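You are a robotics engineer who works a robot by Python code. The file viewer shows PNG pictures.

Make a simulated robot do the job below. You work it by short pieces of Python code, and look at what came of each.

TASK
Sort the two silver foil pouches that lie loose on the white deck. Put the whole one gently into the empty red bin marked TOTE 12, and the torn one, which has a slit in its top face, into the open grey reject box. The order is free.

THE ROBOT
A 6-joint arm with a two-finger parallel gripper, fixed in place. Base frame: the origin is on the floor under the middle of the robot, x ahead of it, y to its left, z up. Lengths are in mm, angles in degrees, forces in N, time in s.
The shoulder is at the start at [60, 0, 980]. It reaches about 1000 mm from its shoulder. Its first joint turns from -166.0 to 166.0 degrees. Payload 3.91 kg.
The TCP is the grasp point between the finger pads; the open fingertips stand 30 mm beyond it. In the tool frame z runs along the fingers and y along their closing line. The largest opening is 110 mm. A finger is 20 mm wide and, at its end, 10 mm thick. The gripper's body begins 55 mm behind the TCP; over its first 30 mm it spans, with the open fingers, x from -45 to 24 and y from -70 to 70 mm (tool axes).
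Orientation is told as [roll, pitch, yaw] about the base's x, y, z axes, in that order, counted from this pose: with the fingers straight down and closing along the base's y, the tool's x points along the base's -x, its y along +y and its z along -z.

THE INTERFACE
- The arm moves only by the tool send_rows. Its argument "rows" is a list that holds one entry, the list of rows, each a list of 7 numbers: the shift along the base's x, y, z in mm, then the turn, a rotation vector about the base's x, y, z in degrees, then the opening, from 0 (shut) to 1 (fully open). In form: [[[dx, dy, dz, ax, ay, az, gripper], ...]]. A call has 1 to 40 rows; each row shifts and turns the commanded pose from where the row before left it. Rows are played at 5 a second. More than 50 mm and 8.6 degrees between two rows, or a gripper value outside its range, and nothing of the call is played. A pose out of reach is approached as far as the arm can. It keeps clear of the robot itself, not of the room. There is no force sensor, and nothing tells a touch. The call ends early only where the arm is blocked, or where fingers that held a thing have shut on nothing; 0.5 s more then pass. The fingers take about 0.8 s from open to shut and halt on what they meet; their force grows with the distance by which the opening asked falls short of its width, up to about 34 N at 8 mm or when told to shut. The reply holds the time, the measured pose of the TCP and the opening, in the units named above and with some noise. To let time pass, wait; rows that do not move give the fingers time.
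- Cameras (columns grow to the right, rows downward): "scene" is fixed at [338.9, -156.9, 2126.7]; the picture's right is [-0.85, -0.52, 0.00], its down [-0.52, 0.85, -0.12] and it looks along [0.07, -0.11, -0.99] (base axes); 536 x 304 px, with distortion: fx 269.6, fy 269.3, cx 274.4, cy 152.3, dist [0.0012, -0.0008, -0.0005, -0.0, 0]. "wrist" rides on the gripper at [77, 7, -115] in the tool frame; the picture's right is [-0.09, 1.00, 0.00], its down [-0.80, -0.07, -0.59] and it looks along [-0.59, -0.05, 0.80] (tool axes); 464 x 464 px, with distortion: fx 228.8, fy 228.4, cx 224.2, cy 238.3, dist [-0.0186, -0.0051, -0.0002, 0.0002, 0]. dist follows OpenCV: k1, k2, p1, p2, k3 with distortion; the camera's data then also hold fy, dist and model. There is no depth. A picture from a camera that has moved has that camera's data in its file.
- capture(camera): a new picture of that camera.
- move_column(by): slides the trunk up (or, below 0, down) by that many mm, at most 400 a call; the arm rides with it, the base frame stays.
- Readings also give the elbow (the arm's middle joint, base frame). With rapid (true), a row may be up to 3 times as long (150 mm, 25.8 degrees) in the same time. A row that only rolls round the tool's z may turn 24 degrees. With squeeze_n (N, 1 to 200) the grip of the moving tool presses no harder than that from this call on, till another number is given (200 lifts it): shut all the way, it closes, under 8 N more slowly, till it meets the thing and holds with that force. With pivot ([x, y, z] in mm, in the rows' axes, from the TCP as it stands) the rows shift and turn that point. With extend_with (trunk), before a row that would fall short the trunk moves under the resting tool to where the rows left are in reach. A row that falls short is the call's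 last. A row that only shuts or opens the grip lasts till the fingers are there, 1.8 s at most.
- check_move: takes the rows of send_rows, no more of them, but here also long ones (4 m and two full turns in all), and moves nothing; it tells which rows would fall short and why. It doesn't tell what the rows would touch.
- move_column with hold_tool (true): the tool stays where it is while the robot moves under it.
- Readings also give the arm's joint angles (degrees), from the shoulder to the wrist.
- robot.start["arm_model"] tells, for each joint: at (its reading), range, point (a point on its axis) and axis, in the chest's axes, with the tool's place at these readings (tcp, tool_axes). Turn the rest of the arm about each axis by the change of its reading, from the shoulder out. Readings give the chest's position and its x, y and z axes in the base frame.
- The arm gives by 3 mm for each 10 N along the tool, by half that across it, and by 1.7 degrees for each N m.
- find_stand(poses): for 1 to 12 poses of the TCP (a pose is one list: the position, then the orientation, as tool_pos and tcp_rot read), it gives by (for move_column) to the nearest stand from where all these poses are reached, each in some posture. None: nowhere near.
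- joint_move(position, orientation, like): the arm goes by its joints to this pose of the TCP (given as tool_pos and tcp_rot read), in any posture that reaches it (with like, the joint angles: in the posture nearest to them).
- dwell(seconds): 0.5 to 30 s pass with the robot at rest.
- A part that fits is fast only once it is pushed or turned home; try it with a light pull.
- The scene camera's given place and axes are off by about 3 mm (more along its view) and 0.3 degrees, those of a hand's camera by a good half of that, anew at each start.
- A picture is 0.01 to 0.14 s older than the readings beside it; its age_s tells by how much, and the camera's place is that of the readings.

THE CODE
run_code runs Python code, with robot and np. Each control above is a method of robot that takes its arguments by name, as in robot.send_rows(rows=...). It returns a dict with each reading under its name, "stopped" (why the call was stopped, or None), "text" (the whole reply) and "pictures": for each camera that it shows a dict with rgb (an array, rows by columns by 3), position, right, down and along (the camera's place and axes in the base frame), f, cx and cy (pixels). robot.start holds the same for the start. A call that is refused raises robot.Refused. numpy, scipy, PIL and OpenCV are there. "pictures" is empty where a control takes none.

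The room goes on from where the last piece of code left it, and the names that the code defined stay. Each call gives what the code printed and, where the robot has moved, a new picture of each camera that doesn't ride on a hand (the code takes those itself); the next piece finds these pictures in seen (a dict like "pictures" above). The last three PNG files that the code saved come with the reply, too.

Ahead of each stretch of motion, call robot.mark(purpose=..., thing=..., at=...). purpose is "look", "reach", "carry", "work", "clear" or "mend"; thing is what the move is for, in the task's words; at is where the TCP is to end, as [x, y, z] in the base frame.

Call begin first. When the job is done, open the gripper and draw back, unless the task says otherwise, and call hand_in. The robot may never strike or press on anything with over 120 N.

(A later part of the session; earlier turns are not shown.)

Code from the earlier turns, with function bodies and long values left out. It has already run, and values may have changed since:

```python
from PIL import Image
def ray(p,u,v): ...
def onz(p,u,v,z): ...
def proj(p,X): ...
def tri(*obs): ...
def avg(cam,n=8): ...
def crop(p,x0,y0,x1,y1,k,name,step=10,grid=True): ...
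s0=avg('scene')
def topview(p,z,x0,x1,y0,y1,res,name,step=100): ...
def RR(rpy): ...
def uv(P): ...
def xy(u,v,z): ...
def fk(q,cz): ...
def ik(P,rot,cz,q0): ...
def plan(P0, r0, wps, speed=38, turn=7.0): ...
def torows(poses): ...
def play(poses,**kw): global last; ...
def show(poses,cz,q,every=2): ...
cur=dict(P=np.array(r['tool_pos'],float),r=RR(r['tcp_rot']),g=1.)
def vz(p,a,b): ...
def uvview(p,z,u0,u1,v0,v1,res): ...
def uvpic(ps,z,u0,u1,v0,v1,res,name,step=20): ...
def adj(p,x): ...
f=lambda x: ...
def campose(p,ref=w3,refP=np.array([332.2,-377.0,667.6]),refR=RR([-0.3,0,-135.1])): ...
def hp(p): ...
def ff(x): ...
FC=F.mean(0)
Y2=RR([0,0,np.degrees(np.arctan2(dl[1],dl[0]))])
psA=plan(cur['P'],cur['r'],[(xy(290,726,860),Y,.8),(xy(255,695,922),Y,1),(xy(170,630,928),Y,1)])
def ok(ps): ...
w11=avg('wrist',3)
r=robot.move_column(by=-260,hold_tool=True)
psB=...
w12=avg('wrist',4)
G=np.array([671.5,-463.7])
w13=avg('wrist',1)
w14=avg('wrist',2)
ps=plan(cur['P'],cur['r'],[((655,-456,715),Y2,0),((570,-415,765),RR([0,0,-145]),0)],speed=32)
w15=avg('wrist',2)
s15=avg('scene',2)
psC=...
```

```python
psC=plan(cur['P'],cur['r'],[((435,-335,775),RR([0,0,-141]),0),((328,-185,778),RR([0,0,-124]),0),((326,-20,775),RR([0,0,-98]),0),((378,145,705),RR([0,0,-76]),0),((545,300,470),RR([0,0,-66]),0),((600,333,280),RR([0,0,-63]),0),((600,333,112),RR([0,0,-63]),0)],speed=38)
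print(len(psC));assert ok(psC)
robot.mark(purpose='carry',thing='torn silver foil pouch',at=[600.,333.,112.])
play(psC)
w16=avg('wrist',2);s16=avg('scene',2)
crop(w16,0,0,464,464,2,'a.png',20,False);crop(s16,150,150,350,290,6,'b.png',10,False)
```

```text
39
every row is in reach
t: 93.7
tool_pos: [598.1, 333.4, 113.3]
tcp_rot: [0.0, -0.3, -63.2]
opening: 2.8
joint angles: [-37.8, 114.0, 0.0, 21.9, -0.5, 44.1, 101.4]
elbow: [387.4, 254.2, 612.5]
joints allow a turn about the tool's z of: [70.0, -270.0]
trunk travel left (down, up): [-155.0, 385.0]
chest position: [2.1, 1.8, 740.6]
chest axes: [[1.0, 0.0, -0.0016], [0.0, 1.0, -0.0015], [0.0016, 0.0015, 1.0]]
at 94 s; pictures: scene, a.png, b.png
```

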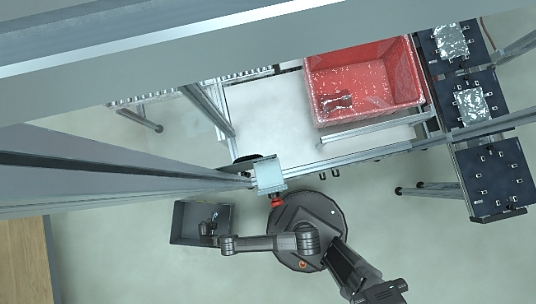

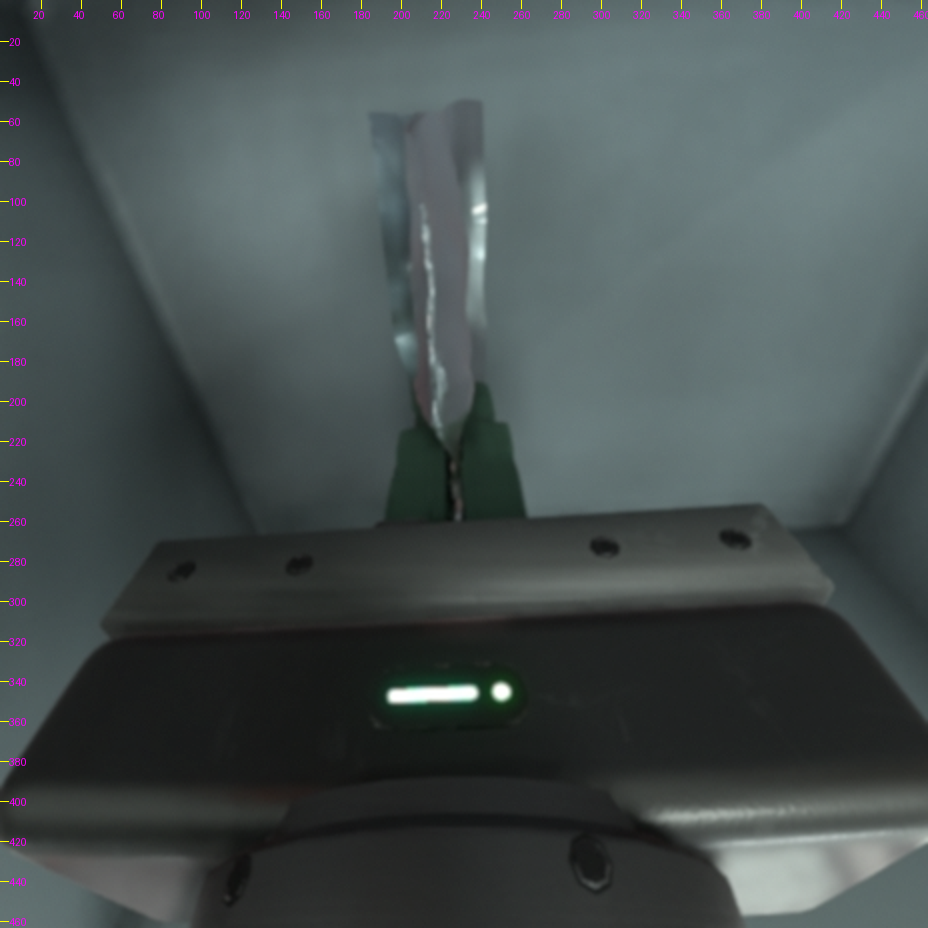

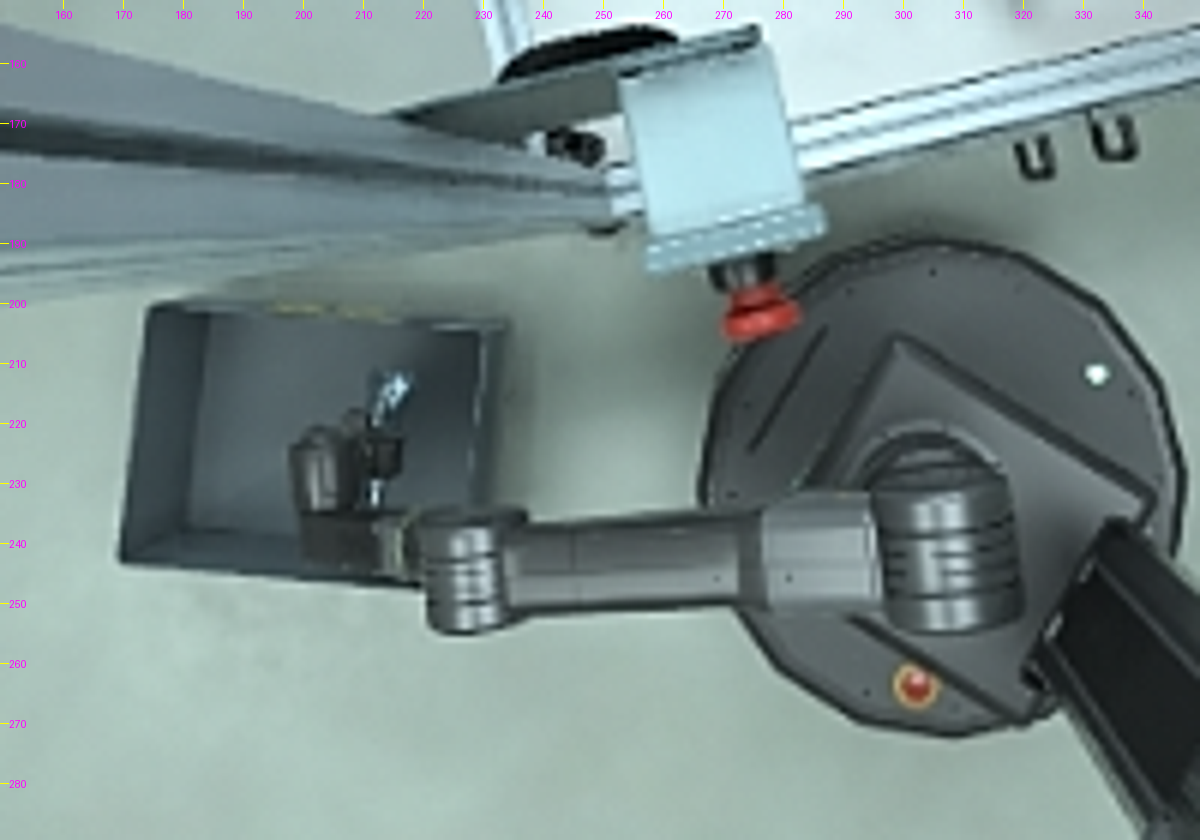

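```python
Y3=RR([0,0,-63])
ps=[(np.array([600,333,104.]),Y3,0),(np.array([600,333,97.]),Y3,0),(np.array([600,333,94.]),Y3,0)]
if ok(ps): play(ps)
robot.mark(purpose='clear',thing='torn silver foil pouch',at=[560.,330.,420.])
P=cur['P'].copy()
play([(P+[0,0,1],Y3,.25),(P+[0,0,2],Y3,.8)])
ps=plan(cur['P'],cur['r'],[((600,333,250),Y3,1),((560,330,420),Y3,1)])
assert ok(ps);play(ps)
w17=avg('wrist',3);s17=avg('scene',4)
crop(w17,0,0,464,300,3,'a.png',20,False);crop(s17,150,10,536,290,4,'b.png',20,False)
d=np.abs(s17['rgb'].astype(int)-s0['rgb']).clip(0,85)*3
Image.fromarray(d.astype('u1')).resize((1072,608),Image.NEAREST).save('c.png')
```

```text
every row is in reach
t: 95.8
tool_pos: [600.2, 332.8, 95.0]
tcp_rot: [0.0, -0.3, -63.2]
opening: 2.8
joint angles: [-37.6, 117.6, 0.0, 16.1, -0.4, 46.2, 101.2]
elbow: [380.2, 245.8, 585.5]
joints allow a turn about the tool's z of: [70.0, -270.0]
trunk travel left (down, up): [-155.0, 385.0]
chest position: [2.1, 1.8, 740.6]
chest axes: [[1.0, 0.0, -0.0016], [0.0, 1.0, -0.0015], [0.0016, 0.0015, 1.0]]
t: 97.1
tool_pos: [600.5, 333.2, 96.1]
tcp_rot: [0.0, -0.4, -62.8]
opening: 88.4
joint angles: [-37.6, 117.3, 0.0, 16.6, -0.5, 46.0, 100.8]
elbow: [379.3, 245.5, 587.6]
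joints allow a turn about the tool's z of: [70.0, -270.0]
trunk travel left (down, up): [-155.0, 385.0]
chest position: [2.0, 1.8, 740.6]
chest axes: [[1.0, 0.0, -0.0015], [0.0, 1.0, -0.0015], [0.0015, 0.0015, 1.0]]
every row is in reach
t: 99.6
tool_pos: [559.7, 329.1, 421.0]
tcp_rot: [0.4, -0.4, -62.8]
opening: 108.2
joint angles: [-39.8, 70.9, 0.0, 67.4, -0.6, 41.4, 103.1]
elbow: [355.2, 248.8, 930.6]
joints allow a turn about the tool's z of: [70.0, -270.0]
trunk travel left (down, up): [-155.0, 385.0]
chest position: [1.9, 1.8, 740.6]
chest axes: [[1.0, 0.0, -0.0014], [0.0, 1.0, -0.0015], [0.0014, 0.0015, 1.0]]
at 100 s; pictures: scene, a.png, b.png, c.png
```

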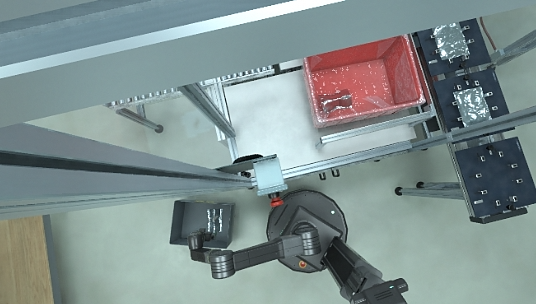

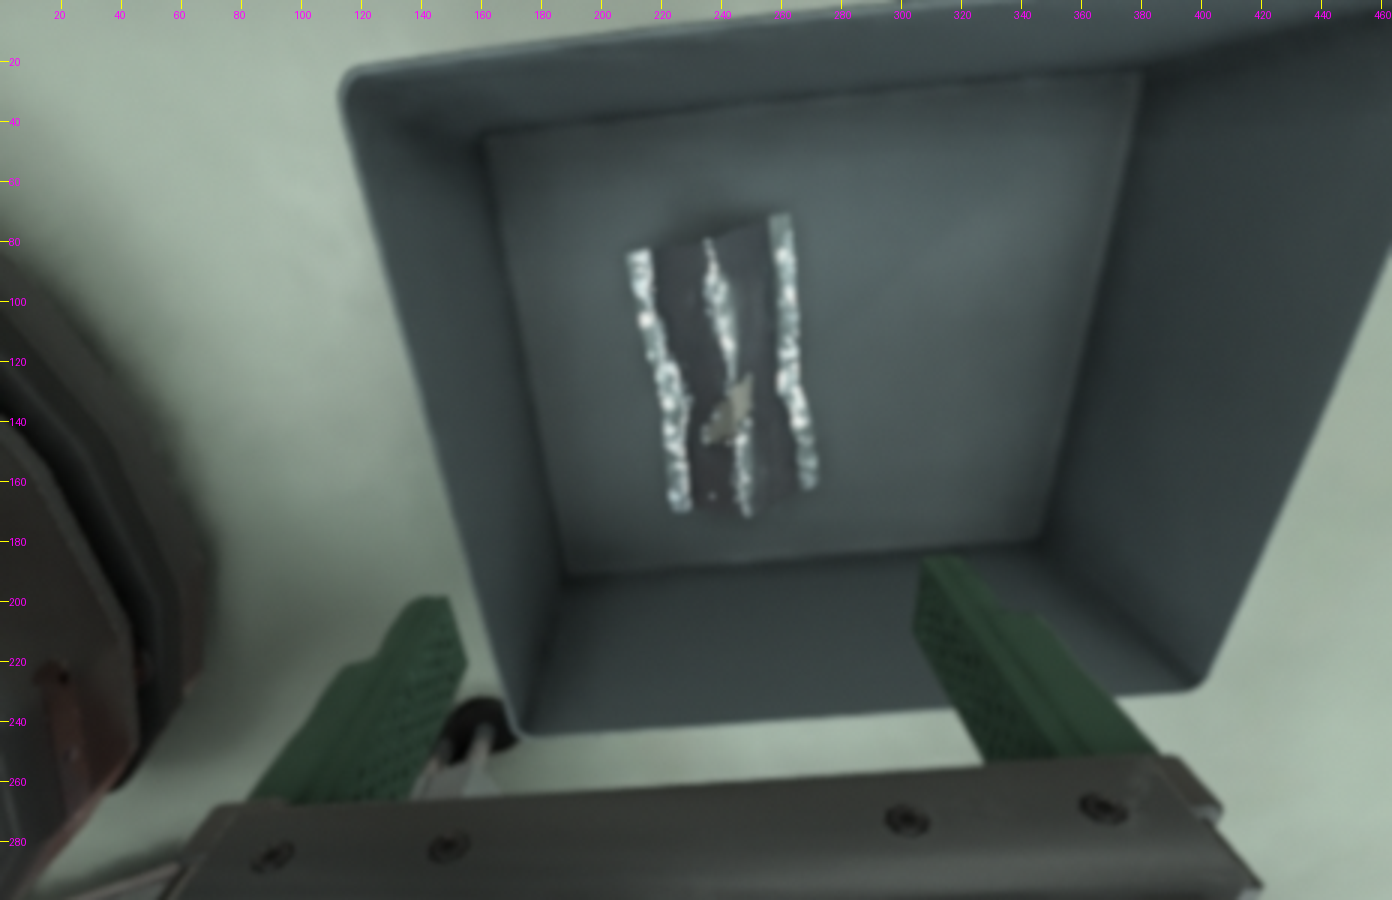

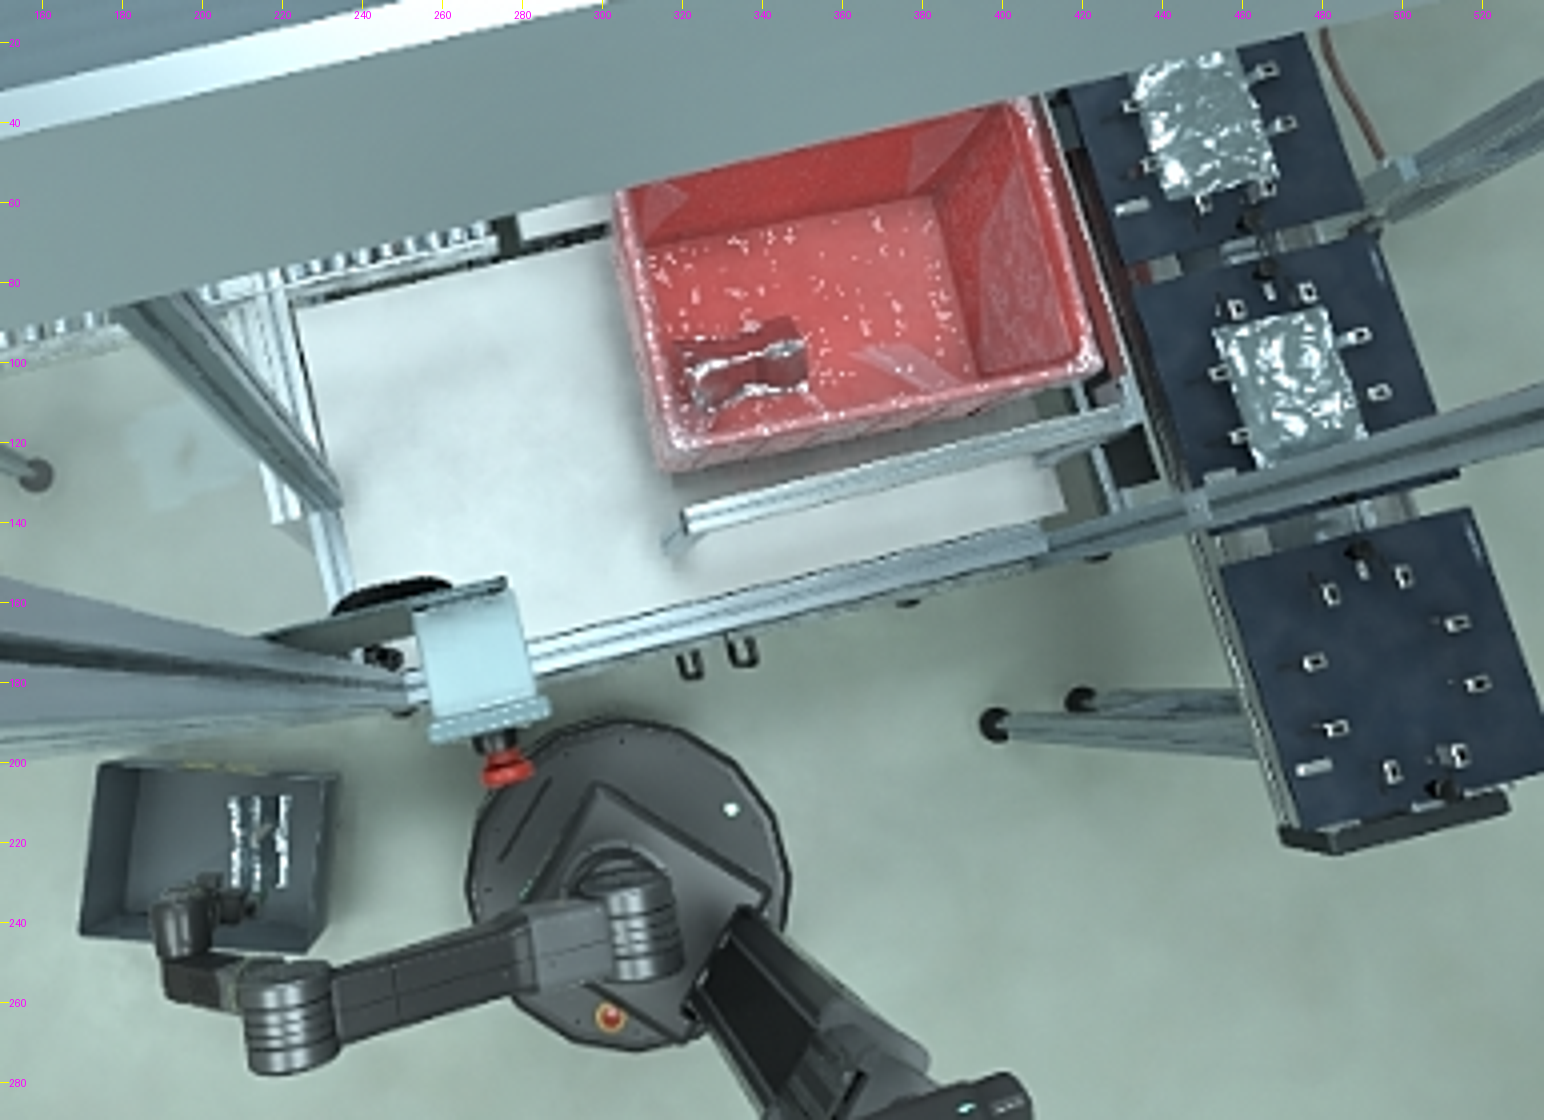

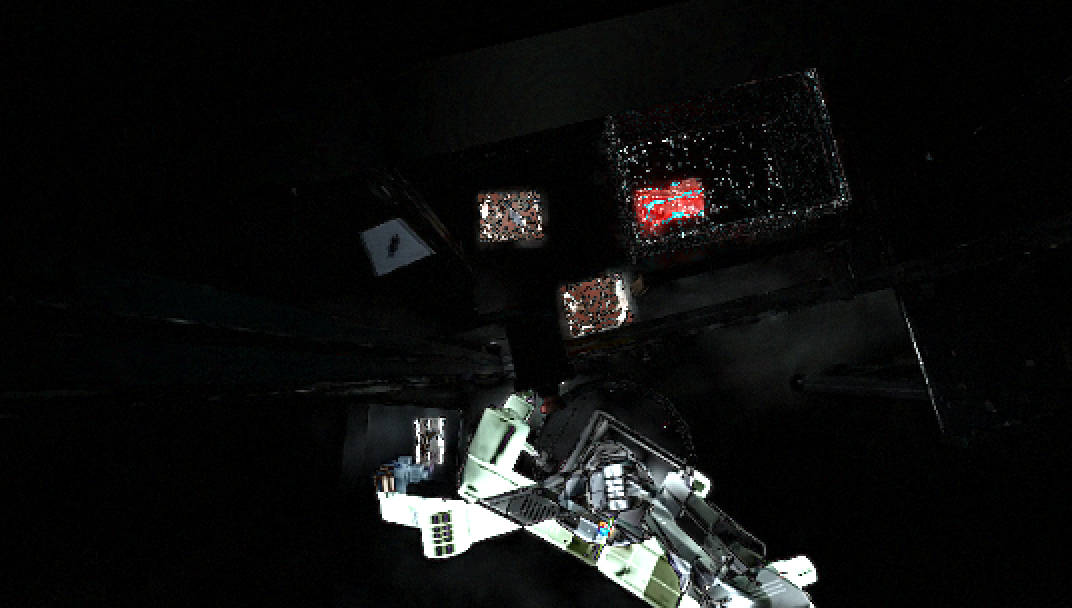

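Request:
hand_in()

```text
Handed in.
```

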